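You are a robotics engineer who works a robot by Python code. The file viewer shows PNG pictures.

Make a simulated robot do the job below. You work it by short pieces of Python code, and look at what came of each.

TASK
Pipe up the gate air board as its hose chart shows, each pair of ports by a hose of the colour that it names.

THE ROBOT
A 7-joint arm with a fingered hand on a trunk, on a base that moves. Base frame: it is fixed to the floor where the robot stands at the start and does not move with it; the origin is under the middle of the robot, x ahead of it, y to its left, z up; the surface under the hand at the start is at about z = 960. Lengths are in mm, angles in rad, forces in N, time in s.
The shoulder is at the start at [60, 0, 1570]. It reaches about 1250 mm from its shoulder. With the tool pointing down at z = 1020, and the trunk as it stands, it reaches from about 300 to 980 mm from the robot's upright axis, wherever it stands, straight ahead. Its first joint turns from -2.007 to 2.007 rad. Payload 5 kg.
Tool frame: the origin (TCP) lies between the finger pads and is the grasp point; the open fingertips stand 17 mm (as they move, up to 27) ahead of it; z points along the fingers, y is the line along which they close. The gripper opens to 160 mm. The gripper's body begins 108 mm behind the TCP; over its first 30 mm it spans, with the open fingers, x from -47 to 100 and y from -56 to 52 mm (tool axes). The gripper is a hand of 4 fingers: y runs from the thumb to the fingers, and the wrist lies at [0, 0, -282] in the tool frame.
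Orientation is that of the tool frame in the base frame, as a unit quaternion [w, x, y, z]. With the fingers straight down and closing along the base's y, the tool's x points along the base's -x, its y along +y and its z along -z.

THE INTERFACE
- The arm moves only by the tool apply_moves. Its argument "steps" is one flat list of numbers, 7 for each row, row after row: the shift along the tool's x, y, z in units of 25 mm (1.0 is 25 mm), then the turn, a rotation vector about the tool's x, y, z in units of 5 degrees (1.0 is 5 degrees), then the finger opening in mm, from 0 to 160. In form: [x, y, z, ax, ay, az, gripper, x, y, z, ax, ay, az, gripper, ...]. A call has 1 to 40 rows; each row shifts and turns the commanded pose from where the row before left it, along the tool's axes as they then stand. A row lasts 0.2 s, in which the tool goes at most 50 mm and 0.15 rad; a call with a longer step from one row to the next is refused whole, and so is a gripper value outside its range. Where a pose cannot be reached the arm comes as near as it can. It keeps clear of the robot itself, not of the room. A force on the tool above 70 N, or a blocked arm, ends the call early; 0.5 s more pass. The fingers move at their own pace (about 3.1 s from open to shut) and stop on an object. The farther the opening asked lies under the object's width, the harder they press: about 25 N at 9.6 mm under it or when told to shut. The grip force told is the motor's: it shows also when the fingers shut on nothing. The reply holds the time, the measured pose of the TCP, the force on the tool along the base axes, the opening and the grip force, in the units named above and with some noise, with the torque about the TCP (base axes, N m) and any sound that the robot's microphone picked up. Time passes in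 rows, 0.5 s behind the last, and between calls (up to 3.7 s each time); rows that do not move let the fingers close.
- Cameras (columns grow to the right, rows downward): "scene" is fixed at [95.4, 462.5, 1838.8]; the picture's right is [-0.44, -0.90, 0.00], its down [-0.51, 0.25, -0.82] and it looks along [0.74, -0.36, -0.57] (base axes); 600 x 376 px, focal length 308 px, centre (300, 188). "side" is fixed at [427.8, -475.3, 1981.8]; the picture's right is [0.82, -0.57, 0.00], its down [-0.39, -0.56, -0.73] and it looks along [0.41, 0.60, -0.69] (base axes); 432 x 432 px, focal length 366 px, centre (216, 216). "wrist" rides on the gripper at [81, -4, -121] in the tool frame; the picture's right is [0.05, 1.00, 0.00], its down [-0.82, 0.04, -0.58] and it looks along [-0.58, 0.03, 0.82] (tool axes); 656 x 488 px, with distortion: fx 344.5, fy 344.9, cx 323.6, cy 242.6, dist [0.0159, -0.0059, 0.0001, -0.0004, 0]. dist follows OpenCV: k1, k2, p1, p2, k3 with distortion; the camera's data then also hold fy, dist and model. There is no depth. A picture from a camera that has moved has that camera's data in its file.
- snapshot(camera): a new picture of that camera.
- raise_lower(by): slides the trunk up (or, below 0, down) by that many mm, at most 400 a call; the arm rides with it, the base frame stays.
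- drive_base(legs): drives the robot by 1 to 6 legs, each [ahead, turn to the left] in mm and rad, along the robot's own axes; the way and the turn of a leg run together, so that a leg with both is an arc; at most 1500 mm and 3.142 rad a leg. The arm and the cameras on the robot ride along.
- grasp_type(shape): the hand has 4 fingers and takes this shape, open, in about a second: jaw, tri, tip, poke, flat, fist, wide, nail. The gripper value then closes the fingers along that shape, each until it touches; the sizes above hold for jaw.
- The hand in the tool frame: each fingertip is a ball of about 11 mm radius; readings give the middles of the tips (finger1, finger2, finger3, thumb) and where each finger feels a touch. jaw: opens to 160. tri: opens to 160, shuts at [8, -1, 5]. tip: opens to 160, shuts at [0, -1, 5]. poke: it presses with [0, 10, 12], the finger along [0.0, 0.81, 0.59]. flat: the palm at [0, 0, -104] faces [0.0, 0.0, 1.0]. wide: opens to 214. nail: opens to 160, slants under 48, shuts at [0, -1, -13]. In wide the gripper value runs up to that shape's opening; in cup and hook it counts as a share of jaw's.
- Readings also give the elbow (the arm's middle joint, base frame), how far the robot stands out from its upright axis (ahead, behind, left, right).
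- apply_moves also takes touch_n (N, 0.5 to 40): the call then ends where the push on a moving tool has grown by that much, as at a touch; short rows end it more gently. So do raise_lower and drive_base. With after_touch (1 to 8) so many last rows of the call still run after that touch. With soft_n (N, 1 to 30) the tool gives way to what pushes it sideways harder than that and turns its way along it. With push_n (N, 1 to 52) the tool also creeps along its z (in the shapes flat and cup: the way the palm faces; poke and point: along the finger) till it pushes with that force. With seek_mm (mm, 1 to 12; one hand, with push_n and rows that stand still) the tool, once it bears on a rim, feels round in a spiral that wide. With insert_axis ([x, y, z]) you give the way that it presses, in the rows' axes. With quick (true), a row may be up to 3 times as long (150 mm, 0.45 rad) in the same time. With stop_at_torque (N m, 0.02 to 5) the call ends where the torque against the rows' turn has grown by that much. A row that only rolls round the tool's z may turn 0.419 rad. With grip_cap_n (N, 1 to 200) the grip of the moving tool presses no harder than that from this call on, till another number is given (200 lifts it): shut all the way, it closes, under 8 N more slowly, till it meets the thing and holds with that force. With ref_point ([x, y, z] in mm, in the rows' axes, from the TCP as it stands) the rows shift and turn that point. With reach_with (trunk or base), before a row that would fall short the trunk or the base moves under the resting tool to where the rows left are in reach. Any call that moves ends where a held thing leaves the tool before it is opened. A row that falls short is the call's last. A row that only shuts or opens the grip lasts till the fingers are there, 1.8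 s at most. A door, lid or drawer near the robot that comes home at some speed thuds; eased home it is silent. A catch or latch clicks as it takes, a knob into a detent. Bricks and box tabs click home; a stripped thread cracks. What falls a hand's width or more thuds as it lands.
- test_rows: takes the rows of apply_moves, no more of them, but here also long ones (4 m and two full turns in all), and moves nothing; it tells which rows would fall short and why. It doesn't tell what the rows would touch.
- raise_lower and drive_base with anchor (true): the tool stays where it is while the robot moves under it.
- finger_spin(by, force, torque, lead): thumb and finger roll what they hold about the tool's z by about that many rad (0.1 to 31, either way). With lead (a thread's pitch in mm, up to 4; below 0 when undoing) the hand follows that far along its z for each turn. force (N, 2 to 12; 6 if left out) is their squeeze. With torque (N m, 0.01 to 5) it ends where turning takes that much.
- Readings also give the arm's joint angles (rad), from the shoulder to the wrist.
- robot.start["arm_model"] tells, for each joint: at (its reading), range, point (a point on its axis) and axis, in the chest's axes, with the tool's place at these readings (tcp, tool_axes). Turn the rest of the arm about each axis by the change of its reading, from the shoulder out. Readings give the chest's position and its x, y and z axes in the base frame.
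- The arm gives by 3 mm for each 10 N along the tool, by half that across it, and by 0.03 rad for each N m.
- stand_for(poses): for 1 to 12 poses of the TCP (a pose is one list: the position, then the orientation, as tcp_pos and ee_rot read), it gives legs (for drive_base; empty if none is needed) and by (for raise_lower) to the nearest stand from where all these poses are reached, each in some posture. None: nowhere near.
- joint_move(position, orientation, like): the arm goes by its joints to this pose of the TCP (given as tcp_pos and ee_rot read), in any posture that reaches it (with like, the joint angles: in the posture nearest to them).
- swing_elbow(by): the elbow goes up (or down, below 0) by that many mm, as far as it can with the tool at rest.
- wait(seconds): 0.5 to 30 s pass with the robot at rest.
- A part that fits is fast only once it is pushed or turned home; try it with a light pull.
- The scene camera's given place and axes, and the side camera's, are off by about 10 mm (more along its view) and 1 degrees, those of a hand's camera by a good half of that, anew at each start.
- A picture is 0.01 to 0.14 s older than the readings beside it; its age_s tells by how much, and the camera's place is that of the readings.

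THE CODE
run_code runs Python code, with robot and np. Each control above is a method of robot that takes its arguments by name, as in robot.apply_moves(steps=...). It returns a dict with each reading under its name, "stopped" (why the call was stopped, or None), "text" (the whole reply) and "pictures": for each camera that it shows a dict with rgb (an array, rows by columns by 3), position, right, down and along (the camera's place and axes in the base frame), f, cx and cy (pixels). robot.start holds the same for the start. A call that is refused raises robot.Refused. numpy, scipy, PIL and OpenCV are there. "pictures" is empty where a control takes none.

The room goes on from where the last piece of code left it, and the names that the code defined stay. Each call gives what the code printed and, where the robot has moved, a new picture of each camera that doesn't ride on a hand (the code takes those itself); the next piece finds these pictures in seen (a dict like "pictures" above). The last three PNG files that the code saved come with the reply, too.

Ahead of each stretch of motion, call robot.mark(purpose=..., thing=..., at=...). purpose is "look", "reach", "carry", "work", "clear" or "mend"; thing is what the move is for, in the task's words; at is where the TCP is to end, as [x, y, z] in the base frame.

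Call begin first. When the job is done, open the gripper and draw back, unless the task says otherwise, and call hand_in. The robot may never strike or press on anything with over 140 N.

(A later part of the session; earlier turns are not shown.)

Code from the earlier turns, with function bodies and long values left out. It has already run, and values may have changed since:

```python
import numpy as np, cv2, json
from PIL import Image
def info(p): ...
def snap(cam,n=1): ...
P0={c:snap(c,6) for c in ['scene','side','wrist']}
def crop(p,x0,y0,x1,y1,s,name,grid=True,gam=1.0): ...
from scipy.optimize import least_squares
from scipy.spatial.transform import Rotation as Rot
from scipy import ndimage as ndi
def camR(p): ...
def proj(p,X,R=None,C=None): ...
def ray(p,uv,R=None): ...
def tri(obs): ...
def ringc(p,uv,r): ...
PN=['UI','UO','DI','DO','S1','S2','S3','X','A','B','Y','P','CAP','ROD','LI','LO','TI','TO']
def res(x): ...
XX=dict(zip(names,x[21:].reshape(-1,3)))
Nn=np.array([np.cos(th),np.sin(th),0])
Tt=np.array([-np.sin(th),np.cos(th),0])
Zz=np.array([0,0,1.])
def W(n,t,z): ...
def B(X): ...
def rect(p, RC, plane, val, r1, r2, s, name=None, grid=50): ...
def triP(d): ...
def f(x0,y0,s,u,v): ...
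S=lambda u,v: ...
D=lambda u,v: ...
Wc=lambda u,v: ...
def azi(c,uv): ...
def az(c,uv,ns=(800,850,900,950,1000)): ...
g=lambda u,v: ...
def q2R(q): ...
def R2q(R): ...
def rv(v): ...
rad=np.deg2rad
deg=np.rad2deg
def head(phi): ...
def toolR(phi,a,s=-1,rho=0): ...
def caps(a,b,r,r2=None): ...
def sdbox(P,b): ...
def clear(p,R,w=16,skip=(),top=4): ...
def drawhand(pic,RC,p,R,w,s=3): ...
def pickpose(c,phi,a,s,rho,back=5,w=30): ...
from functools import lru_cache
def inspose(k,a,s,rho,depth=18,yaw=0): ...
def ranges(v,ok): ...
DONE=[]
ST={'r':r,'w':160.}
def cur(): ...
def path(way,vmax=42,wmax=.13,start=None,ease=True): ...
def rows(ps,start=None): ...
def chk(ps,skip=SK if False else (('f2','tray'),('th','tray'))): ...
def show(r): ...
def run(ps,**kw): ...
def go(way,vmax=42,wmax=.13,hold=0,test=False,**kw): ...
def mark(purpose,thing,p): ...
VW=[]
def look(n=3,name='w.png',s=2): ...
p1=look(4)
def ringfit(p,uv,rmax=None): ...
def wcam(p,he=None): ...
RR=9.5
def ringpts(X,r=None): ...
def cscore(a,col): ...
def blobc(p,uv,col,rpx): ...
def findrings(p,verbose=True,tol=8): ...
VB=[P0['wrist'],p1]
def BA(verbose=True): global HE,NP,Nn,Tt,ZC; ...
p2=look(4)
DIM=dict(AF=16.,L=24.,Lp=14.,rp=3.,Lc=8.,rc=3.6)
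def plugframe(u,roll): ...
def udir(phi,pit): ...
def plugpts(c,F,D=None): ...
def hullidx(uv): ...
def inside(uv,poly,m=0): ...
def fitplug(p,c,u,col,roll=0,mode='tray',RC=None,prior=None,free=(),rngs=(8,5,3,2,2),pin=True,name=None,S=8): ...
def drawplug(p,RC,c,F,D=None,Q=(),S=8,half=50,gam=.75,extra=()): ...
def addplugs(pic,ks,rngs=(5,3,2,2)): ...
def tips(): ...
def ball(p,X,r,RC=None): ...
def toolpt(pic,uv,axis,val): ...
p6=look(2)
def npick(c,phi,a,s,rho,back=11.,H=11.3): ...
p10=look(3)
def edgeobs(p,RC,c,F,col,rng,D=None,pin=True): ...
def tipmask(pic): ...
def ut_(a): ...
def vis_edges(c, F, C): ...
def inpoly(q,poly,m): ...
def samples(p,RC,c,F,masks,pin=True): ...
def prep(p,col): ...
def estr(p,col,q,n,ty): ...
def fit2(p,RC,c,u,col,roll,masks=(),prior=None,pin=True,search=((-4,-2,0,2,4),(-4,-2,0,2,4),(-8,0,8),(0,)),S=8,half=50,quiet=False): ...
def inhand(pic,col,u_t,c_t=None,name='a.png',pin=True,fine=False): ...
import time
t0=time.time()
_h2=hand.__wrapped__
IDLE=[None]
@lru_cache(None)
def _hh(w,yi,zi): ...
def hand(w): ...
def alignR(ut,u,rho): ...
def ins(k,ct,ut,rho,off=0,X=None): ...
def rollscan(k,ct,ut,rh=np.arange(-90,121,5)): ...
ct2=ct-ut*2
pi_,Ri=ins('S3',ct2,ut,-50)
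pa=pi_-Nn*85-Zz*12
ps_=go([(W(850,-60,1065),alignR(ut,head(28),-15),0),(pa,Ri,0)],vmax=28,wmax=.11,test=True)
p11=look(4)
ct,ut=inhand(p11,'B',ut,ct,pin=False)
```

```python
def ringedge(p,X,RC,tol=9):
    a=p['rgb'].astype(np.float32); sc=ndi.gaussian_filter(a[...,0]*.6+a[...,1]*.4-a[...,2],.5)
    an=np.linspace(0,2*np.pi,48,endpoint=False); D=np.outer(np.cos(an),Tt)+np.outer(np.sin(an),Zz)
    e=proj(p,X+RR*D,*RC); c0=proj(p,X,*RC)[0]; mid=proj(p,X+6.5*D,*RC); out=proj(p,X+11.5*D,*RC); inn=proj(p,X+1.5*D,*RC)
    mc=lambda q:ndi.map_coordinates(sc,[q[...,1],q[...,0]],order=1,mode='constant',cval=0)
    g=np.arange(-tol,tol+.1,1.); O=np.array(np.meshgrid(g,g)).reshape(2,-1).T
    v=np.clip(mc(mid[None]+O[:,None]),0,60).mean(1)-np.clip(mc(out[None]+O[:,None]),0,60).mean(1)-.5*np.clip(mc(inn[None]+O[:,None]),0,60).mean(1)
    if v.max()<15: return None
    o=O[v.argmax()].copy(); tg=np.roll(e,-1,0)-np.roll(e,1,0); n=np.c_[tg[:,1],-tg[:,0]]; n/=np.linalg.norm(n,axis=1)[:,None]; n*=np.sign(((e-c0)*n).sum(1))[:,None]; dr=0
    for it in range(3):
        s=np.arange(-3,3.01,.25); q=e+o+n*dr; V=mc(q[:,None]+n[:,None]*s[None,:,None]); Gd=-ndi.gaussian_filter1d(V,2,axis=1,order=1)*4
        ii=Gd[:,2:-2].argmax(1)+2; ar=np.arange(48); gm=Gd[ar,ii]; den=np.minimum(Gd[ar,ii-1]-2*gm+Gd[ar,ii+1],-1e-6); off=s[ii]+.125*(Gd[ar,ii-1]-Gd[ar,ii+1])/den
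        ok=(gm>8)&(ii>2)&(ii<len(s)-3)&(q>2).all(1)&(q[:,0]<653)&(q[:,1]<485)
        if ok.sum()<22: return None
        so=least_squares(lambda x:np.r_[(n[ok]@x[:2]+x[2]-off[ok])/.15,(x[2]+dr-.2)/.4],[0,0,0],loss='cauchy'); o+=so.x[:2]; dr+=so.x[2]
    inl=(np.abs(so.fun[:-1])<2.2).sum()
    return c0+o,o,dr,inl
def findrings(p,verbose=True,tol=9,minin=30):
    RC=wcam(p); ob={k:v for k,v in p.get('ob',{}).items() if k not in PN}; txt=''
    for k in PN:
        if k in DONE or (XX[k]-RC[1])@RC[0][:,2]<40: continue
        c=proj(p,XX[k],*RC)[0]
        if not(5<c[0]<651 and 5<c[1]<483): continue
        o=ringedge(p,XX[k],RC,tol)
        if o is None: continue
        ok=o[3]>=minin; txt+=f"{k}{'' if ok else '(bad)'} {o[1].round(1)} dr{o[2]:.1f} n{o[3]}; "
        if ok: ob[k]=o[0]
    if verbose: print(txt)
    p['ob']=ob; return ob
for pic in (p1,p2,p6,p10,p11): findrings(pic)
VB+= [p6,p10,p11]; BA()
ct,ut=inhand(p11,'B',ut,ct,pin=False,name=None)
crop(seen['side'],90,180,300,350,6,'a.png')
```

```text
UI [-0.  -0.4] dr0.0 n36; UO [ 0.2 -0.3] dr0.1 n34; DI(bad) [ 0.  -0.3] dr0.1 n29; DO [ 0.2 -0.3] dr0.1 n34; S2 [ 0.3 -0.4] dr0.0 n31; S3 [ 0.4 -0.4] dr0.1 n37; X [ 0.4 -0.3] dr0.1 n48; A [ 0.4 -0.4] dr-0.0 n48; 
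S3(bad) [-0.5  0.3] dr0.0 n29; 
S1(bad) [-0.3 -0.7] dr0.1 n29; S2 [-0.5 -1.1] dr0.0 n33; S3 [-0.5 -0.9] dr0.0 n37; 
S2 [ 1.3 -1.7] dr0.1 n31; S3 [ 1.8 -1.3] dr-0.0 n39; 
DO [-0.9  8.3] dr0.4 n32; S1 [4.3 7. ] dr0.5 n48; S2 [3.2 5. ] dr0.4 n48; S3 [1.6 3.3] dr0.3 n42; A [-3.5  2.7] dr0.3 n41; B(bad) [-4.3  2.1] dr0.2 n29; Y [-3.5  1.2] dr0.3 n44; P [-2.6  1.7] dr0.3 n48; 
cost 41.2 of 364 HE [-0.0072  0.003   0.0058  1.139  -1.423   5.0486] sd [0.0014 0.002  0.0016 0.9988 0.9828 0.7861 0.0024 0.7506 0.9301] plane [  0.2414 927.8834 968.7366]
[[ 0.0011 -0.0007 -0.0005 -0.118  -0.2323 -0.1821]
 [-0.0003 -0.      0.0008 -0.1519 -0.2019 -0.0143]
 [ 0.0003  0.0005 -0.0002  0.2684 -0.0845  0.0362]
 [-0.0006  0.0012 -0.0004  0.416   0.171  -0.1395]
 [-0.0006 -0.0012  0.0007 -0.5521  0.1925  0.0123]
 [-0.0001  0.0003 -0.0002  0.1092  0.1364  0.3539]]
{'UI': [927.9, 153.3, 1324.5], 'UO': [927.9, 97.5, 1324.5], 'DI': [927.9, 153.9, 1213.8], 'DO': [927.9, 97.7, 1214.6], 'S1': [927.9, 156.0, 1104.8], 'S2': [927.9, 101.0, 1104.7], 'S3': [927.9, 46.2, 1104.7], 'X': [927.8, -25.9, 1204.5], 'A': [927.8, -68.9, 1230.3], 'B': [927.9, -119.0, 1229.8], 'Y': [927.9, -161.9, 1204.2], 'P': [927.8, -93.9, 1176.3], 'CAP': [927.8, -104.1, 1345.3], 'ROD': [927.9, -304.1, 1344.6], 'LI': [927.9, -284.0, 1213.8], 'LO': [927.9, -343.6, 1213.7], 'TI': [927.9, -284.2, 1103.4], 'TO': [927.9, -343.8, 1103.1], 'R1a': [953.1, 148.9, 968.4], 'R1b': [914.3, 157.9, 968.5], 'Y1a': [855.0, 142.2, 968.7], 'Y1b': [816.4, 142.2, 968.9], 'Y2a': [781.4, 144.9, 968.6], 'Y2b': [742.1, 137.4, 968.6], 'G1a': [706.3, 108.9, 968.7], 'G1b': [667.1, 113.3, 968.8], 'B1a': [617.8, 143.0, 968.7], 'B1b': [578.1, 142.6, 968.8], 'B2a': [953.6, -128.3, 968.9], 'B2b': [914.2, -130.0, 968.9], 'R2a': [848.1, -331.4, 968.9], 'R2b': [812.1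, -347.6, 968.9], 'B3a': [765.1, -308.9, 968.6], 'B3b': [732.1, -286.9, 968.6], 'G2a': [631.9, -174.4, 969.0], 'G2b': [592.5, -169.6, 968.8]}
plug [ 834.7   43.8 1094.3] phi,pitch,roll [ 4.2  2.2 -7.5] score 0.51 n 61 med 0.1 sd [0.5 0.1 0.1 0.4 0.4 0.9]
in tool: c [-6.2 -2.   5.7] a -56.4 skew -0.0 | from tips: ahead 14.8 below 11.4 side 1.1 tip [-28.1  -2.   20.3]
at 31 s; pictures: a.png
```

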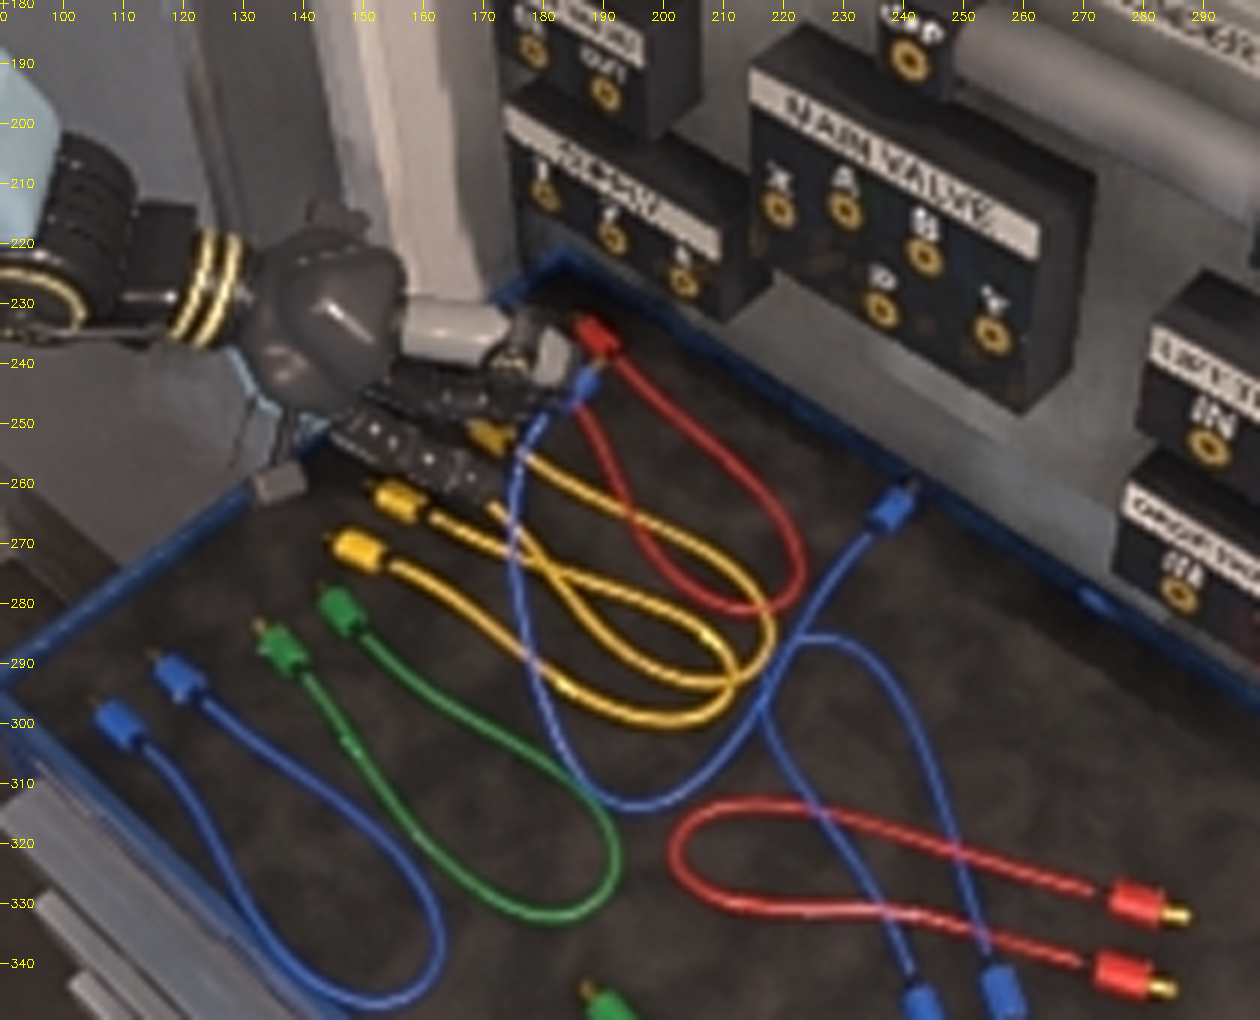

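```python
def portpos(pic,k):
    RC=wcam(pic); ks=[j for j in pic['ob'] if j in PN]
    if not ks: print('no rings'); return XX[k].copy()
    wt=np.array([1/(1+np.linalg.norm(XX[j]-XX[k])/120)*(2 if j==k else 1) for j in ks])[:,None]
    so=least_squares(lambda d:np.r_[((proj(pic,np.array([XX[j] for j in ks])+d,*RC)-np.array([pic['ob'][j] for j in ks]))*wt/.25).ravel(),B(d)/[.5,.8,.8]],np.zeros(3))
    X=XX[k]+so.x
    if k in ks:
        d=ray(pic,pic['ob'][k],RC[0]); X=RC[1]+d*((X-RC[1])@Nn)/(d@Nn)
    print('port',k,B(X).round(1),'shift',B(X-XX[k]).round(1),ks); return X
def aim(X,ct,ut,pose=None):
    p,R=pose or cur(); u=B(R@ut); tip=B(p+R@(ct+ut*26.4)-X)
    print('pin tip - port (n,t,z)',tip.round(1),'yaw,pitch',deg(np.arctan2(u[1],u[0])).round(1),deg(np.arcsin(u[2])).round(1)); return tip
RCT=np.mean([q['tcp'][1].T@camR(q) for q in VW],0); u_,s_,v_=np.linalg.svd(RCT); RCT=u_@v_
print('pose noise',[deg(Rot.from_matrix(q['tcp'][1].T@camR(q)@RCT.T).magnitude()).round(2) for q in VW],[(q['tcp'][1].T@(q['position']-q['tcp'][0])).round(1).tolist() for q in VW])
findrings(p11); XS=portpos(p11,'S3')
pi_,Ri=ins('S3',ct,ut,-50,X=XS); print(clear(pi_,Ri,10,top=5))
go([(pi_-Nn*45,Ri,0),(pi_-Nn*20.5,Ri,0)],vmax=15,grip_cap_n=25)
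p12=look(4); findrings(p12); ct,ut=inhand(p12,'B',ut,ct,pin=False,fine=True)
XS2=portpos(p12,'S3'); aim(XS,ct,ut); aim(XS2,ct,ut)
```

```text
pose noise [np.float64(0.15), np.float64(0.08), np.float64(0.19), np.float64(0.1), np.float64(0.25), np.float64(0.17), np.float64(0.09), np.float64(0.07), np.float64(0.13), np.float64(0.14), np.float64(0.03)] [[81.6, -3.1, -120.1], [80.6, -4.0, -120.4], [80.2, -3.3, -120.8], [80.9, -4.8, -119.6], [82.2, -3.1, -120.2], [81.1, -4.0, -119.7], [81.8, -5.2, -119.9], [82.1, -4.2, -121.0], [81.8, -4.0, -119.4], [81.2, -2.1, -119.8], [81.7, -2.9, -120.8]]
DO [-0.6  0.3] dr0.0 n32; S1 [-0.2  0.1] dr0.1 n48; S2 [-0.3 -0. ] dr0.1 n48; S3 [-0.3 -0.3] dr0.1 n42; A [-0.8 -0.4] dr-0.0 n41; B(bad) [-1.3 -0.1] dr0.0 n29; Y [-0.8 -0.4] dr0.1 n42; P [-0.7 -0.4] dr0.1 n48; 
port S3 [ 927.5   46.  1104.8] shift [-0.4 -0.2  0.1] ['DO', 'S1', 'S2', 'S3', 'A', 'Y', 'P']
[(13.3, 'f3', 'SUP'), (14.8, 'nails', 'SUP'), (18.1, 'f2', 'SUP'), (18.3, 'th', 'SUP'), (34.1, 'f3', 'board')]
t 32.4 stop None ntz [ 847.4   47.5 1099.7] F [ 0.1 -0.3 -0.9] M [-0.01, 0.0, 0.04] w 3.7 gf 25.4 q [-0.812, 1.307, -0.274, 1.566, 1.55, -0.726, -3.009]
    fingertips: [[30.1, 94.9, 3.8], [-0.1, 11.7, -11.0], [-30.3, 95.1, 3.9], [-0.3, -17.8, -13.0]] | touch: [-, [1.1, 5.4, -1.0], -, [0.6, -9.9, -1.4]] | out of reach, approached as far as the arm can: row 3 (row 3: joint 7 at its end (1 is at the shoulder); short by 10.0 mm and 0.017 rad) | joints allow a turn about the tool's z of: [6.109, 0.0]
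S1 [-1.5  0.6] dr0.0 n48; S2 [-1.1  0.8] dr-0.0 n46; S3 [-0.9  0.8] dr0.0 n35; A [0.5 1. ] dr-0.1 n48; Y(bad) [0.2 1.4] dr0.2 n27; P [0.2 1.3] dr0.0 n45; 
plug [ 855.7   46.2 1101.6] phi,pitch,roll [ 3.3  0.5 -6.8] score 0.52 n 54 med 0.18 sd [0.6 0.1 0.1 0.4 0.4 0.9]
in tool: c [-6.8 -2.4  4.7] a -57.1 skew 1.1 | from tips: ahead 14.6 below 10.4 side 0.7 tip [-28.9  -1.9  19. ]
port S3 [ 928.7   46.1 1105.3] shift [ 0.8 -0.1  0.6] ['S1', 'S2', 'S3', 'A', 'P']
pin tip - port (n,t,z) [-45.5   1.7  -3. ] yaw,pitch 3.3 0.5
pin tip - port (n,t,z) [-46.7   1.6  -3.5] yaw,pitch 3.3 0.5
at 32 s; pictures: scene, side, w.png, a.png
```

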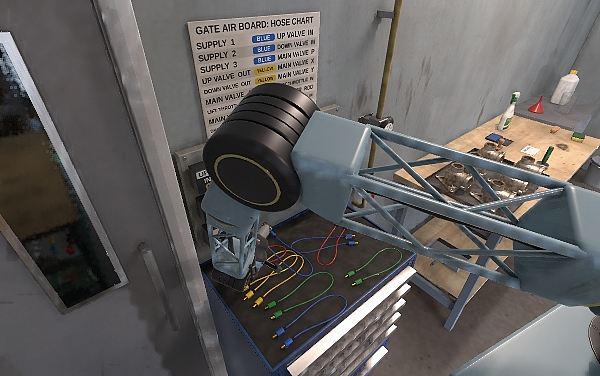

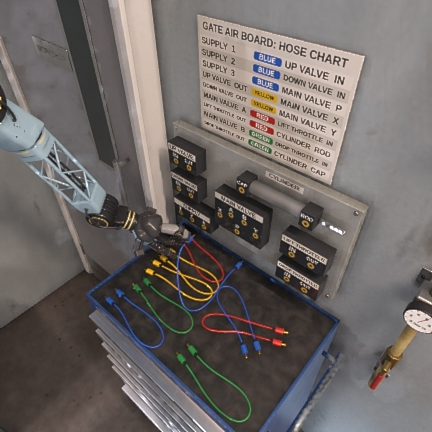

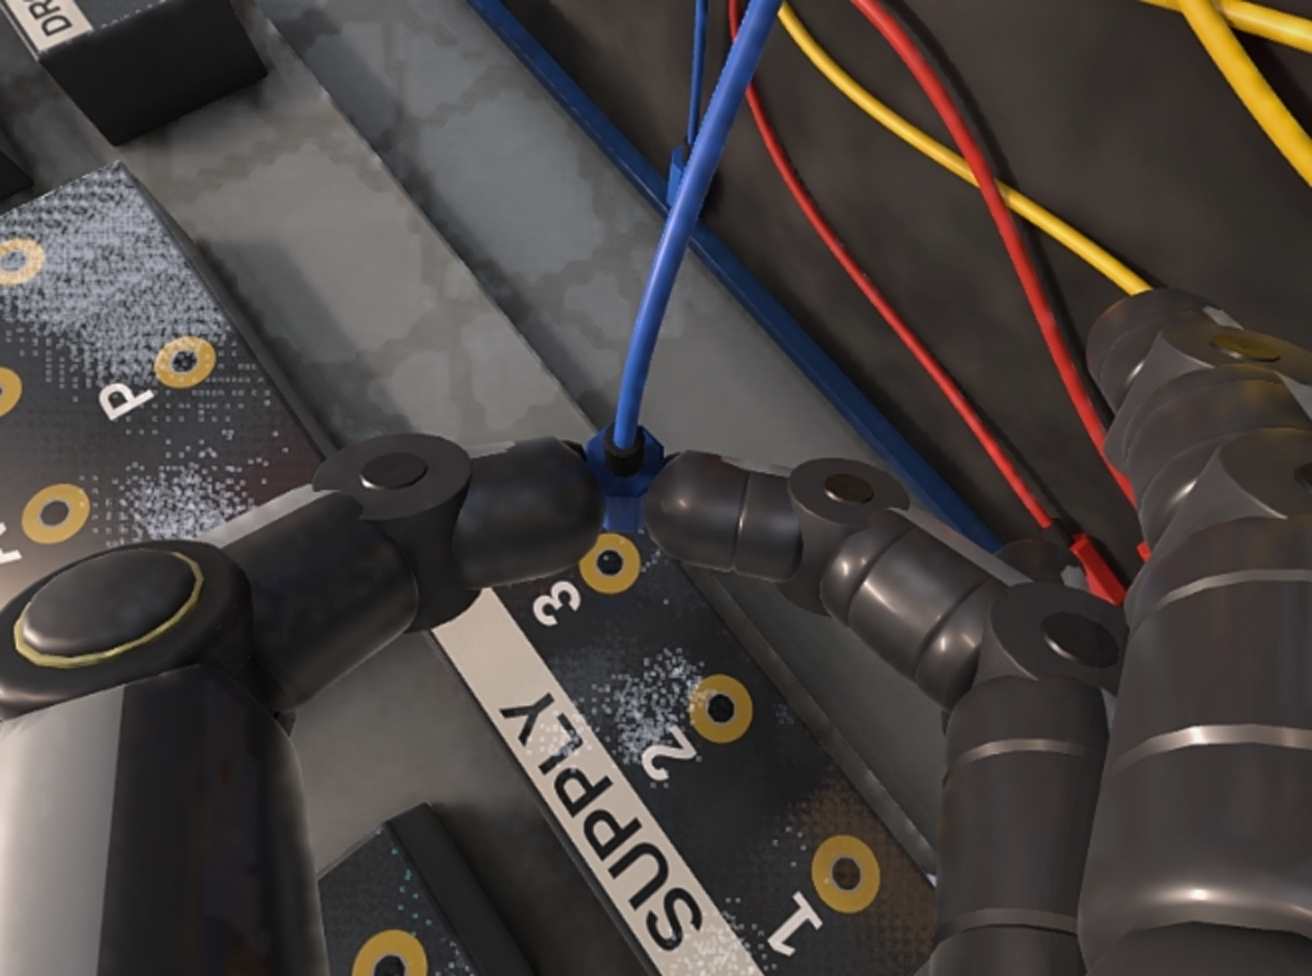

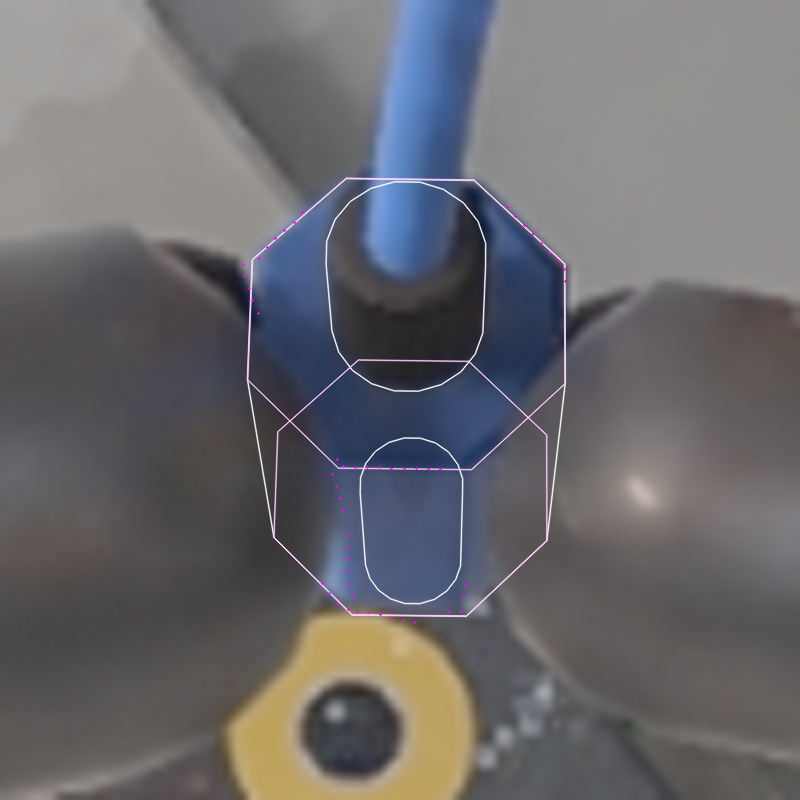

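```python
print(ST['r']['text'])
AM=robot.start['arm_model']; QA=np.array(AM['at']); QR=np.array(AM['range']); AP=np.array(AM['point']); AX=np.array(AM['axis']); AX/=np.linalg.norm(AX,axis=1)[:,None]
def chest():
    r=ST['r']; return np.array(r['chest position']),np.array(r['chest axes']).T
def fk(q,ch=None):
    c,A=ch or chest(); R=A.copy(); t=c.copy(); pts=[];axs=[]
    for i in range(7):
        pts.append(R@AP[i]+t); axs.append(R@AX[i]); Q=cv2.Rodrigues(AX[i]*(q[i]-QA[i]))[0]
        t=t+R@(AP[i]-Q@AP[i]); R=R@Q
    return R@np.array(AM['tcp'])+t,R@np.array(AM['tool_axes']).T,np.array(pts),np.array(axs)
def ik(p,R,q0,ch=None,it=40,center=0.):
    q=np.array(q0,float)
    for _ in range(it):
        pp,RR_,pts,ax=fk(q,ch); e=np.r_[(p-pp)/400,cv2.Rodrigues(R@RR_.T)[0].ravel()]
        if np.linalg.norm(e)<2e-4 and not center: break
        J=np.vstack([np.cross(ax,pp-pts).T/400,ax.T]); w=np.ones(7)
        for _2 in range(2):
            Jw=J*w; Ji=(Jw.T@np.linalg.inv(Jw@Jw.T+1e-4*np.eye(6)))*w[:,None]; d=Ji@e
            if center: x=(q-QR.mean(1))/(np.diff(QR).ravel()/2); d+=(np.eye(7)-Ji@J)@(-center*x**5*w)
            bad=((q+d>QR[:,1])&(q>=QR[:,1]-1e-6))|((q+d<QR[:,0])&(q<=QR[:,0]+1e-6))
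            if not bad.any(): break
            w[bad]=0
        q=np.clip(q+d*min(1,.3/np.abs(d).max()),QR[:,0],QR[:,1])
    return q,np.linalg.norm(e)
q=np.array(ST['r']['joint angles']); f_=fk(q); print(f_[0].round(1),cur()[0],deg(Rot.from_matrix(f_[1].T@cur()[1]).magnitude()),f_[2][3].round(0))
print([robot.snapshot(camera='wrist')['pictures']['wrist']['position'] for _ in range(3)])
for rho in(-50,-45,-40):
    pi_,Ri=ins('S3',ct,ut,rho,X=XS); print(rho,clear(pi_,Ri,10,top=1),ik(pi_,Ri,q),ik(pi_,Ri,q,center=.3,it=80))
    print(robot.test_rows(steps=rows(path([(pi_,Ri,0)],vmax=15)))['text'])
```

```text
time: 32.4
tcp_pos: [811.5, 248.7, 1099.7]
ee_rot: [0.322, -0.239, 0.838, -0.371]
ft_force: [0.2, -0.3, -0.9]
wrist_torque: [-0.01, 0.0, 0.04]
width: 3.7
grasp_force: 25.4
shape: nail
fingertips: [[30.1, 94.9, 3.8], [-0.1, 11.7, -11.0], [-30.3, 95.1, 3.9], [-0.3, -17.8, -13.0]]
touch: [-, [1.1, 5.4, -1.0], -, [0.6, -9.9, -1.4]]
joint angles: [-0.812, 1.307, -0.274, 1.566, 1.55, -0.726, -3.009]
elbow: [407.6, 352.4, 1660.4]
out of reach, approached as far as the arm can: row 3 (row 3: joint 7 at its end (1 is at the shoulder); short by 10.0 mm and 0.017 rad)
joints allow a turn about the tool's z of: [6.109, 0.0]
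trunk travel left (down, up): [-927.0, 63.0]
robot x, y, heading: [-3.7, -0.8, 0.003]
stands out: [837.0, 310.0, 456.0, 350.0]
chest position: [-1.2, 0.5, 1571.9]
chest axes: [[1.0, 0.0001, 0.0001], [-0.0001, 1.0, -0.0004], [-0.0001, 0.0004, 1.0]]
[ 808.9  249.  1100. ] [ 811.5  248.7 1099.7] 0.24936532506673936 [ 406.  350. 1662.]
[array([ 669.9,  251.3, 1135.5]), array([ 669.9,  251.3, 1135.5]), array([ 669.9,  251.3, 1135.5])]
-50 [(11.2, 'f3', 'SUP')] (array([-0.81603444,  1.15882093, -0.274     ,  1.43750707,  1.52178817, -0.72096685, -3.00197   ]), np.float64(0.5746979424997877)) (array([-0.81598462,  1.15876155, -0.274     ,  1.43759195,  1.52181085, -0.72098795, -3.00197   ]), np.float64(0.574553538949826))
would fall short: row 1, 3, 4, 5, 6 (row 1: joint 7 at its end (1 is at the shoulder); short by 4.0 mm and 0.0 rad; another posture of the arm reaches the last pose; with reach_with the robot looks for a place from which the rows are in reach)
fingertips at the last pose, as now bent (base frame): [[837.0, 305.0, 1018.0], [860.0, 276.0, 1100.0], [880.0, 340.0, 1040.0], [862.0, 258.0, 1123.0]]
-45 [(7.2, 'f3', 'SUP')] (array([-0.78213726,  1.18370221, -0.274     ,  1.44335468,  1.54165465, -0.63716552, -3.00197   ]), np.float64(0.436356089553078)) (array([-0.78211969,  1.18369746, -0.274     ,  1.44334526,  1.54164561, -0.63718844, -3.00197   ]), np.float64(0.43628046007608656))
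would fall short: row 1, 2, 3, 4, 5 (row 1: joint 7 at its end (1 is at the shoulder); short by 3.0 mm and 0.0 rad; another posture of the arm reaches the last pose; with reach_with the robot looks for a place from which the rows are in reach)
fingertips at the last pose, as now bent (base frame): [[835.0, 312.0, 1023.0], [860.0, 277.0, 1101.0], [879.0, 345.0, 1047.0], [863.0, 256.0, 1123.0]]
-40 [(3.2, 'f3', 'SUP')] (array([-0.73724787,  1.22297351, -0.274     ,  1.4535268 ,  1.5636002 , -0.55783349, -3.00197   ]), np.float64(0.19252660502685734)) (array([-0.73710551,  1.22321821, -0.274     ,  1.45355584,  1.56361196, -0.55787343, -3.00197   ]), np.float64(0.1909894393809853))
would fall short: row 2, 3, 4, 5 (row 2: joint 7 at its end (1 is at the shoulder); short by 13.0 mm and 0.035 rad; another posture of the arm reaches the last pose; with reach_with the robot looks for a place from which the rows are in reach)
fingertips at the last pose, as now bent (base frame): [[834.0, 319.0, 1028.0], [860.0, 277.0, 1103.0], [878.0, 350.0, 1054.0], [863.0, 255.0, 1123.0]]
at 32 s; pictures: scene, side
```

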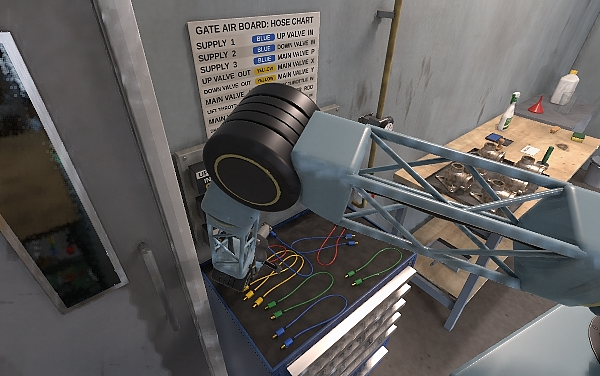

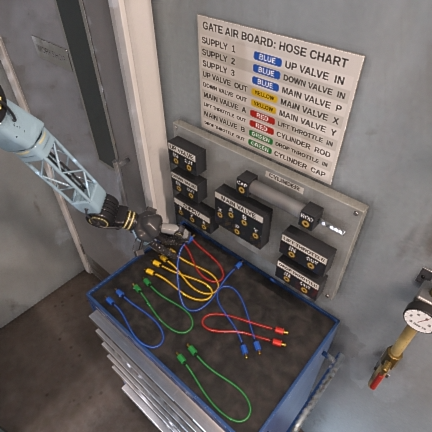

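```python
def ik(p,R,q0,ch=None,reg=.003,fix=None,lim=True):
    q0=np.array(q0,float); ch=ch or chest()
    def f_(q):
        pp,Rr,pts,ax=fk(q,ch); return np.r_[(pp-p)/400,cv2.Rodrigues(Rr@R.T)[0].ravel(),reg*(q-q0),[] if fix is None else [q[fix[0]]-fix[1]]]
    def j_(q):
        pp,Rr,pts,ax=fk(q,ch); J=np.vstack([np.cross(ax,pp-pts).T/400,ax.T,reg*np.eye(7)])
        return J if fix is None else np.vstack([J,np.eye(7)[fix[0]]])
    lo,hi=(QR[:,0],QR[:,1]) if lim else (QR[:,0]-5,QR[:,1]+5)
    s=least_squares(f_,np.clip(q0,lo+1e-4,hi-1e-4),j_,bounds=(lo,hi),max_nfev=40); return s.x,np.linalg.norm(s.fun[:6])
q=np.array(ST['r']['joint angles']); c_,A_=chest()
pi_,Ri=ins('S3',ct,ut,-50,X=XS)
for dz in(50,0,-100,-200,-300,-400):
    print('trunk',dz)
    for sgn in(1,-1):
        qq=q.copy()
        for q3 in -.274+sgn*np.array([0,.25,.5,.75,1.0,1.3]):
            qq,e=ik(pi_,Ri,qq,(c_+Zz*dz,A_),fix=(2,q3),lim=False)
            if sgn==1 or q3<-.3: print('   ',qq.round(2),round(e,3),B(fk(qq,(c_+Zz*dz,A_))[2][3]).round(0))
```

```text
trunk 50
    [-0.75  1.45 -0.27  1.27  1.78 -0.72 -3.25] 0.0 [ 500.  220. 1642.]
    [-0.59  1.42 -0.02  1.27  1.54 -0.89 -3.23] 0.0 [ 527.  157. 1652.]
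    [-0.43  1.44  0.23  1.27  1.34 -1.06 -3.26] 0.0 [ 547.   91. 1645.]
    [-0.28  1.5   0.48  1.27  1.14 -1.22 -3.32] 0.0 [ 557.   25. 1621.]
    [-0.14  1.59  0.73  1.27  0.93 -1.38 -3.42] 0.0 [ 556.  -36. 1579.]
    [ 0.    1.76  1.03  1.27  0.64 -1.55 -3.58] 0.0 [ 538.  -94. 1506.]
    [-0.9   1.51 -0.52  1.27  2.09 -0.55 -3.36] 0.0 [ 466.  276. 1614.]
    [-1.04  1.62 -0.77  1.27  2.57 -0.42 -3.63] 0.0 [ 426.  321. 1569.]
    [-1.15  1.76 -1.02  1.27  3.29 -0.38 -4.13] 0.0 [ 384.  348. 1507.]
    [-1.23  1.93 -1.27  1.27  3.95 -0.47 -4.57] 0.0 [ 345.  351. 1435.]
    [-1.27  2.15 -1.57  1.27  4.44 -0.68 -4.78] 0.0 [ 311.  322. 1351.]
trunk 0
    [-0.75  1.35 -0.27  1.35  1.77 -0.72 -3.27] 0.0 [ 495.  220. 1639.]
    [-0.59  1.33 -0.02  1.35  1.55 -0.89 -3.25] 0.0 [ 522.  155. 1649.]
    [-0.43  1.35  0.23  1.35  1.36 -1.06 -3.27] 0.0 [ 543.   88. 1642.]
    [-0.27  1.4   0.48  1.35  1.18 -1.23 -3.33] 0.0 [ 555.   21. 1617.]
    [-0.13  1.5   0.73  1.35  0.98 -1.39 -3.42] 0.0 [ 557.  -43. 1574.]
    [ 0.02  1.68  1.03  1.35  0.7  -1.58 -3.58] 0.0 [ 544. -105. 1497.]
    [-0.91  1.42 -0.52  1.35  2.06 -0.55 -3.37] 0.0 [ 462.  279. 1611.]
    [-1.05  1.53 -0.77  1.35  2.54 -0.4  -3.65] 0.0 [ 424.  328. 1563.]
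    [-1.17  1.67 -1.02  1.35  3.28 -0.36 -4.19] 0.0 [ 383.  360. 1498.]
    [-1.25  1.86 -1.27  1.35  3.98 -0.46 -4.67] 0.0 [ 344.  367. 1419.]
    [-1.29  2.09 -1.57  1.35  4.47 -0.69 -4.89] 0.0 [ 311.  341. 1324.]
trunk -100
    [-0.76  1.18 -0.27  1.47  1.78 -0.72 -3.34] 0.0 [ 477.  212. 1625.]
    [-0.59  1.15 -0.02  1.47  1.59 -0.89 -3.32] 0.0 [ 502.  148. 1635.]
    [-0.42  1.17  0.23  1.47  1.43 -1.05 -3.33] 0.0 [ 523.   83. 1628.]
    [-0.26  1.22  0.48  1.47  1.27 -1.22 -3.37] 0.0 [ 539.   16. 1605.]
    [-0.11  1.32  0.73  1.47  1.09 -1.4  -3.45] 0.0 [ 549.  -49. 1563.]
    [ 0.04  1.5   1.03  1.47  0.84 -1.6  -3.59] 0.0 [ 547. -116. 1484.]
    [-0.92  1.24 -0.52  1.47  2.05 -0.56 -3.44] 0.0 [ 448.  274. 1599.]
    [-1.07  1.35 -0.77  1.47  2.48 -0.41 -3.7 ] 0.0 [ 414.  329. 1553.]
    [-1.19  1.5  -1.02  1.47  3.21 -0.34 -4.26] 0.0 [ 378.  371. 1485.]
    [-1.28  1.69 -1.27  1.47  3.95 -0.45 -4.8 ] 0.0 [ 345.  390. 1398.]
    [-1.32  1.95 -1.57  1.47  4.46 -0.69 -5.05] 0.0 [ 316.  373. 1286.]
trunk -200
    [-0.76  1.01 -0.27  1.55  1.83 -0.74 -3.47] 0.0 [ 449.  197. 1602.]
    [-0.59  0.99 -0.02  1.55  1.66 -0.89 -3.43] 0.0 [ 472.  137. 1610.]
    [-0.42  1.    0.23  1.55  1.51 -1.05 -3.43] 0.0 [ 492.   76. 1604.]
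    [-0.26  1.06  0.48  1.55  1.37 -1.21 -3.45] 0.0 [ 510.   14. 1584.]
    [-0.11  1.15  0.73  1.55  1.21 -1.38 -3.5 ] 0.0 [ 525.  -48. 1547.]
    [ 0.05  1.32  1.03  1.55  0.99 -1.59 -3.61] 0.0 [ 537. -117. 1473.]
    [-0.92  1.07 -0.52  1.55  2.07 -0.59 -3.57] 0.0 [ 425.  257. 1579.]
    [-1.07  1.17 -0.77  1.55  2.44 -0.45 -3.8 ] 0.0 [ 398.  315. 1537.]
    [-1.2   1.32 -1.02  1.55  3.08 -0.37 -4.28] 0.0 [ 369.  365. 1473.]
    [-1.29  1.52 -1.27  1.55  3.82 -0.44 -4.84] 0.0 [ 344.  397. 1386.]
    [-1.33  1.79 -1.57  1.55  4.38 -0.69 -5.16] 0.0 [ 323.  397. 1265.]
trunk -300
    [-0.76  0.86 -0.27  1.58  1.91 -0.77 -3.63] 0.0 [ 415.  178. 1566.]
    [-0.59  0.84 -0.02  1.58  1.75 -0.91 -3.58] 0.0 [ 434.  123. 1572.]
    [-0.42  0.86  0.23  1.58  1.61 -1.05 -3.56] 0.0 [ 453.   69. 1568.]
    [-0.26  0.9   0.48  1.58  1.48 -1.19 -3.57] 0.0 [ 472.   13. 1552.]
    [-0.11  0.99  0.73  1.58  1.34 -1.35 -3.59] 0.0 [ 491.  -44. 1520.]
    [ 0.05  1.15  1.03  1.58  1.14 -1.56 -3.67] 0.0 [ 513. -111. 1457.]
    [-0.92  0.91 -0.52  1.58  2.12 -0.64 -3.73] 0.0 [ 395.  234. 1547.]
    [-1.07  1.01 -0.77  1.58  2.44 -0.52 -3.92] 0.0 [ 375.  290. 1512.]
    [-1.2   1.15 -1.02  1.58  2.95 -0.43 -4.3 ] 0.0 [ 354.  345. 1457.]
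    [-1.29  1.33 -1.27  1.58  3.62 -0.47 -4.81] 0.0 [ 337.  388. 1377.]
    [-1.33  1.6  -1.57  1.58  4.23 -0.68 -5.2 ] 0.0 [ 327.  408. 1255.]
trunk -400
    [-0.76  0.73 -0.27  1.56  2.   -0.83 -3.81] 0.0 [ 379.  157. 1516.]
    [-0.59  0.71 -0.02  1.56  1.85 -0.94 -3.75] 0.0 [ 395.  109. 1521.]
    [-0.42  0.73  0.23  1.56  1.72 -1.06 -3.72] 0.0 [ 412.   61. 1518.]
    [-0.26  0.77  0.48  1.56  1.6  -1.19 -3.71] 0.0 [ 431.   12. 1505.]
    [-0.11  0.84  0.73  1.56  1.46 -1.33 -3.72] 0.0 [ 451.  -38. 1481.]
    [ 0.05  0.99  1.03  1.56  1.28 -1.53 -3.76] 0.0 [ 479. -100. 1428.]
    [-0.92  0.78 -0.52  1.56  2.19 -0.71 -3.9 ] 0.0 [ 363.  208. 1501.]
    [-1.07  0.86 -0.77  1.56  2.46 -0.61 -4.07] 0.0 [ 348.  261. 1474.]
    [-1.2   0.99 -1.02  1.56  2.86 -0.53 -4.35] 0.0 [ 334.  315. 1429.]
    [-1.29  1.16 -1.27  1.56  3.41 -0.53 -4.76] 0.0 [ 325.  366. 1360.]
    [-1.33  1.42 -1.57  1.56  4.03 -0.68 -5.18] 0.0 [ 325.  403. 1247.]
at 32 s; pictures: none, as the robot has not moved
```

```python
for dn,dt in((60,0),(100,0),(130,0),(100,-80),(100,80),(0,150),(60,150)):
    d=W(dn,dt,0); best=[]
    for q3 in(-.4,-.2,0,.2):
        qq,e=ik(pi_,Ri,q,(c_+d,A_),fix=(2,q3),lim=False); best.append((round(qq[6],2),round(qq[5],2)))
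    print(dn,dt,best)
for k,rho in(('P',-45),('P',-55),('S3',85),('S2',-35),('S2',-10)):
    P_,R_=ins(k,ct,ut,rho); qq=q.copy()
    for a,b,_ in path([(P_,R_,0)],vmax=15,wmax=.05): qq,e=ik(a,b,qq,fix=(2,-.1),lim=False)
    print(k,rho,qq.round(2),clear(P_,R_,10,top=1))
crop(P0['scene'],400,200,600,376,4,'a.png')
print(robot.stand_for(poses=[[float(x) for x in list(pi_)+R2q(Ri)]])['text'])
```

```text
60 0 [(np.float64(-3.11), np.float64(-0.62)), (np.float64(-3.08), np.float64(-0.77)), (np.float64(-3.09), np.float64(-0.93)), (np.float64(-3.12), np.float64(-1.08))]
100 0 [(np.float64(-2.99), np.float64(-0.62)), (np.float64(-2.97), np.float64(-0.78)), (np.float64(-2.99), np.float64(-0.94)), (np.float64(-3.03), np.float64(-1.1))]
130 0 [(np.float64(-2.9), np.float64(-0.62)), (np.float64(-2.9), np.float64(-0.79)), (np.float64(-2.92), np.float64(-0.95)), (np.float64(-2.96), np.float64(-1.12))]
100 -80 [(np.float64(-3.16), np.float64(-0.66)), (np.float64(-3.1), np.float64(-0.82)), (np.float64(-3.08), np.float64(-0.97)), (np.float64(-3.09), np.float64(-1.12))]
100 80 [(np.float64(-2.82), np.float64(-0.6)), (np.float64(-2.86), np.float64(-0.77)), (np.float64(-2.92), np.float64(-0.93)), (np.float64(-2.99), np.float64(-1.08))]
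0 150 [(np.float64(-3.05), np.float64(-0.54)), (np.float64(-3.08), np.float64(-0.69)), (np.float64(-3.13), np.float64(-0.84)), (np.float64(-3.19), np.float64(-0.97))]
60 150 [(np.float64(-2.82), np.float64(-0.57)), (np.float64(-2.89), np.float64(-0.73)), (np.float64(-2.97), np.float64(-0.88)), (np.float64(-3.05), np.float64(-1.03))]
P -45 [-0.44  1.14 -0.1   1.57  1.36 -0.68 -3.12] [(8.1, 'f3', 'MAIN')]
P -55 [-0.48  1.2  -0.1   1.53  1.38 -0.84 -3.2 ] [(14.2, 'nails', 'MAIN')]
S3 85 [-0.06  1.56 -0.1   1.18 -1.2  -1.44  0.38] [(5.7, 'f3', 'MAIN')]
S2 -35 [-0.65  1.26 -0.1   1.4   1.68 -0.62 -3.17] [(5.8, 'f3', 'SUP')]
S2 -10 [-0.53  1.16 -0.1   1.53  1.24 -0.21 -2.61] [(1.9, 'f3', 'SUP')]
legs: []
by: -100.0
at 32 s; pictures: scene, side, a.png
```

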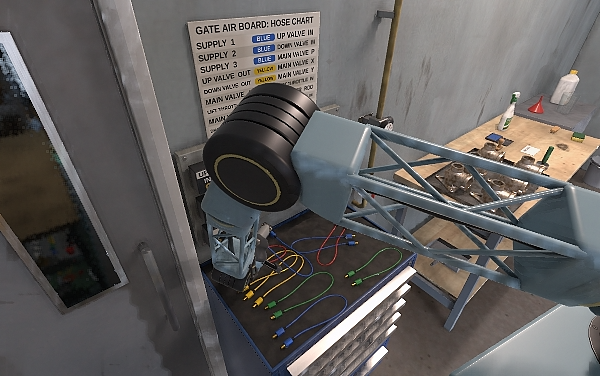

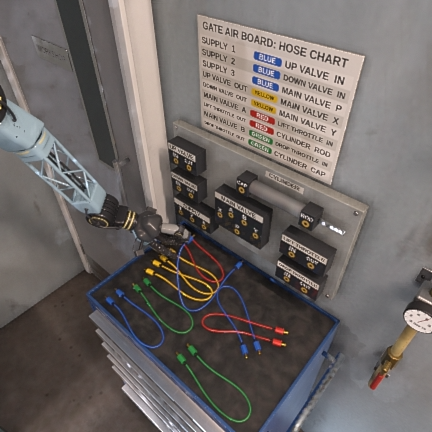

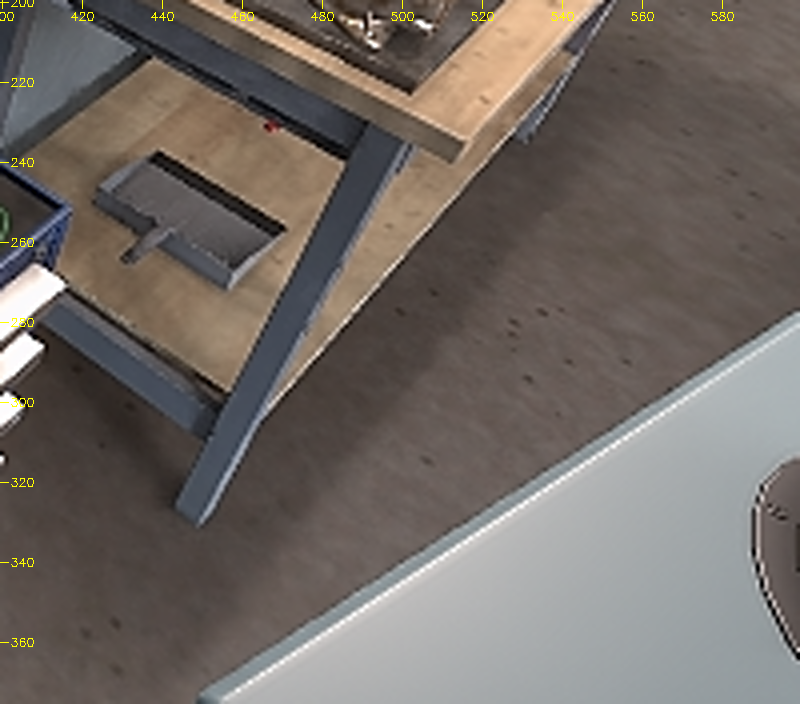

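```python
CT=np.mean([q_['tcp'][1].T@(q_['position']-q_['tcp'][0]) for q_ in VW],0); print(CT)
def look(n=3,name='w.png',s=2):
    p=snap('wrist',n); R=camR(p)@RCT.T; p['tcp']=(np.array(p['position'])-R@CT,R); p['tips']=np.array(ST['r']['fingertips']); VW.append(p); ST['pose']=(p['tcp'],ST['r']['time'])
    if name: crop(p,0,0,656,488,s,name,grid=False)
    return p
def cur():
    if 'pose' in ST and ST['pose'][1]==ST['r']['time']: return ST['pose'][0][0].copy(),ST['pose'][0][1].copy()
    r=ST['r']; return np.array(r['tcp_pos'],float),q2R(r['ee_rot'])
p12=look(4,None); findrings(p12); ct,ut=inhand(p12,'B',ut,ct,pin=False,fine=True,name=None)
rollscan('S3',ct,ut,np.arange(76,92,2))
way=[ins('S3',ct,ut,ro,off,XS)+(0,) for ro,off in((-20,75),(20,80),(55,75),(82,60))]
ps_=go(way,vmax=25,wmax=.12,test=True)
qq=q.copy()
for a,b,_ in ps_: qq,e=ik(a,b,qq,fix=(2,-.2),lim=False); print(qq.round(2),end='')
```

```text
[  81.37777144   -3.66242246 -120.23878096]
S1 [-1.5  0.6] dr-0.0 n48; S2 [-1.1  0.8] dr-0.0 n46; S3 [-0.9  0.8] dr0.0 n35; A [0.5 1. ] dr-0.1 n48; Y(bad) [0.2 1.4] dr0.2 n26; P [0.2 1.3] dr0.0 n44; 
plug [ 855.8   46.1 1101.6] phi,pitch,roll [ 2.9  0.9 -7.3] score 0.52 n 61 med 0.2 sd [0.5 0.1 0.1 0.4 0.4 0.9]
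in tool: c [-6.5 -2.7  6.1] a -56.8 skew 0.6 | from tips: ahead 15.2 below 11.7 side 0.3 tip [-28.6  -2.5  20.5]
S3 76:-3(f3-DOWN) 78:0(f3-DOWN) 80:4 82:8 84:8 86:6 88:4 90:2(f3-MAIN)
21 rows [(38.9, 'f1', 'tray', 0), (44.2, 'f3', 'DOWN', 19), (56.7, 'f3', 'SUP', 5), (61.2, 'f3', 'MAIN', 20)]
would fall short: row 18 (row 18: the arm would meet the robot's body; short by 4.0 mm and 0.122 rad; another posture of the arm reaches the last pose; with reach_with the robot looks for a place from which the rows are in reach)
fingertips at the last pose, as now bent (base frame): [[783.0, 271.0, 1198.0], [808.0, 236.0, 1120.0], [839.0, 251.0, 1202.0], [807.0, 231.0, 1090.0]]
[-0.75  1.27 -0.2   1.58  1.48 -0.74 -2.98][-0.73  1.24 -0.2   1.62  1.44 -0.65 -2.9 ][-0.7   1.2  -0.2   1.67  1.36 -0.55 -2.79][-0.67  1.16 -0.2   1.71  1.24 -0.46 -2.64][-0.64  1.13 -0.2   1.74  1.05 -0.37 -2.43][-0.6   1.11 -0.2   1.77  0.75 -0.3  -2.1 ][-0.56  1.09 -0.2   1.79  0.32 -0.28 -1.67][-0.51  1.08 -0.2   1.81 -0.11 -0.3  -1.22][-0.47  1.08 -0.2   1.81 -0.44 -0.37 -0.89][-0.42  1.09 -0.2   1.82 -0.66 -0.46 -0.66][-0.38  1.1  -0.2   1.81 -0.81 -0.56 -0.5 ][-0.34  1.12 -0.2   1.79 -0.92 -0.67 -0.38][-0.3   1.15 -0.2   1.77 -1.   -0.78 -0.28][-0.26  1.18 -0.2   1.74 -1.05 -0.89 -0.19][-0.23  1.22 -0.2   1.7  -1.1  -1.   -0.12][-0.2   1.27 -0.2   1.66 -1.13 -1.11 -0.05][-0.17  1.32 -0.2   1.61 -1.14 -1.21  0.01][-0.15  1.37 -0.2   1.55 -1.15 -1.32  0.08][-0.13  1.42 -0.2   1.49 -1.15 -1.41  0.15][-0.13  1.47 -0.2   1.44 -1.13 -1.49  0.21][-0.12  1.49 -0.2   1.41 -1.12 -1.53  0.24]
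at 32 s; pictures: scene, side
```

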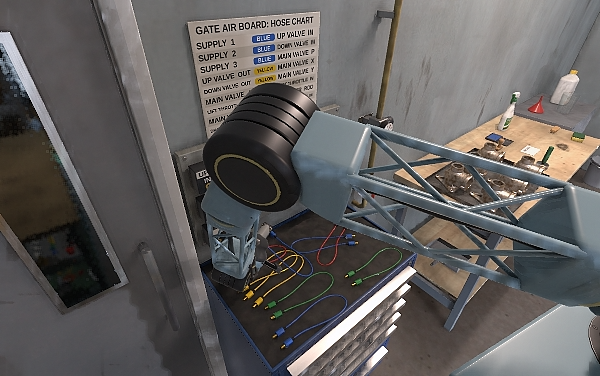

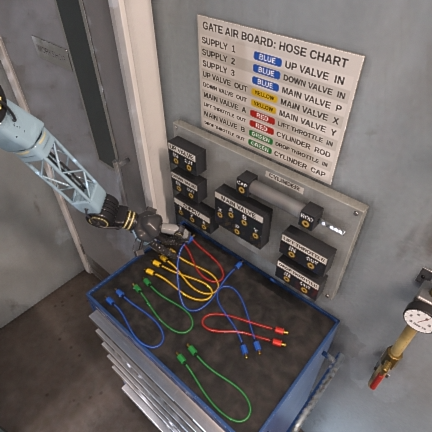

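```python
mark('carry','blue hose plug to SUPPLY 3',ins('S3',ct,ut,83,0,XS)[0])
go([ins('S3',ct,ut,ro,off,XS)+(0,) for ro,off in((-20,72),(25,78))],vmax=25,wmax=.13)
r=robot.raise_lower(by=-200,anchor=True); ST['r']=r; show(r)
ps_=go([ins('S3',ct,ut,ro,off,XS)+(0,) for ro,off in((55,75),(83,62),(83,0))],vmax=25,wmax=.12,test=True)
```

```text
t 35.5 stop None ntz [ 829.3   47.  1106.5] F [-0.3  0.7  0.2] M [-0.01, -0.01, -0.02] w 3.2 gf 25.4 q [0.295, 1.243, 0.595, 1.798, -0.129, -0.26, -1.738]
    fingertips: [[30.1, 94.2, 5.0], [-0.1, 11.7, -11.0], [-30.3, 95.1, 3.9], [-0.3, -17.8, -13.0]] | touch: [-, [0.7, 5.0, -0.8], -, [1.7, -9.9, -0.6]] | joints allow a turn about the tool's z of: [3.316, -3.316]
t 39.1 stop None ntz [ 829.    47.1 1106.5] F [-0.3 -0.1  0.3] M [-0.05, -0.01, 0.02] w 2.2 gf 24.7 q [0.339, 0.878, 0.67, 1.93, -0.07, -0.077, -1.604]
    fingertips: [[30.1, 94.2, 5.0], [0.1, 13.5, -7.7], [-30.3, 95.1, 3.9], [0.4, -15.5, -14.4]] | touch: [-, [0.0, 8.3, 0.9], -, [1.5, -6.6, -3.0]]
13 rows [(8.7, 'f3', 'MAIN', 12), (9.9, 'f3', 'DOWN', 12), (15.2, 'nails', 'SUP', 12), (35.4, 'f3', 'SUP', 10)]
every row is in reach
fingertips at the last pose, as now bent (base frame): [[841.0, 285.0, 1199.0], [866.0, 254.0, 1122.0], [897.0, 265.0, 1203.0], [864.0, 244.0, 1093.0]]
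at 39 s; pictures: scene, side
```

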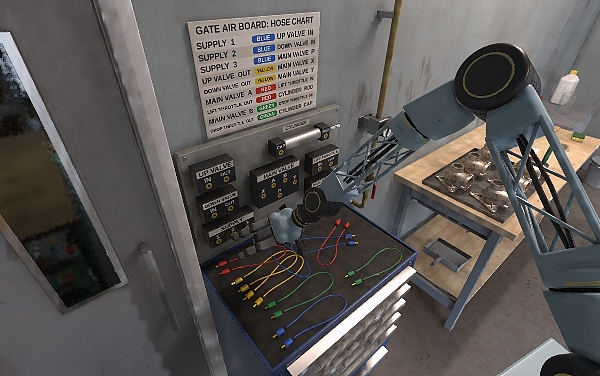

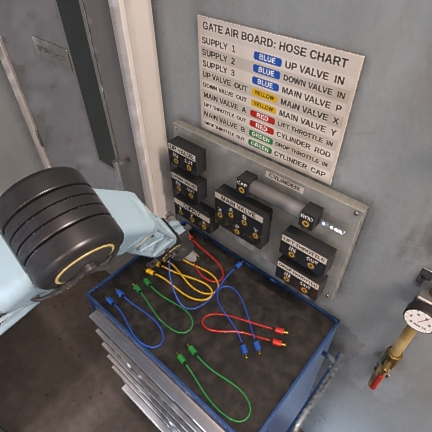

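```python
p13=look(4); findrings(p13); ct,ut=inhand(p13,'B',ut,ct,pin=False)
```

```text
DO(bad) [-2.4  2.3] dr0.0 n25; S1 [-2.4  1.2] dr-0.0 n34; S3 [-3.1  1.5] dr0.1 n48; 
plug [ 835.7   45.7 1104.5] phi,pitch,roll [ -6.5  -3.2 -16.5] score 0.46 n 50 med 0.37 sd [1.3 0.5 0.5 0.5 0.5 0.9]
in tool: c [-5.6 -1.2  6.1] a -56.5 skew -6.6 | from tips: ahead 14.3 below 11.1 side -0.2 tip [-27.5  -4.2  20.6]
at 39 s; pictures: w.png, a.png
```

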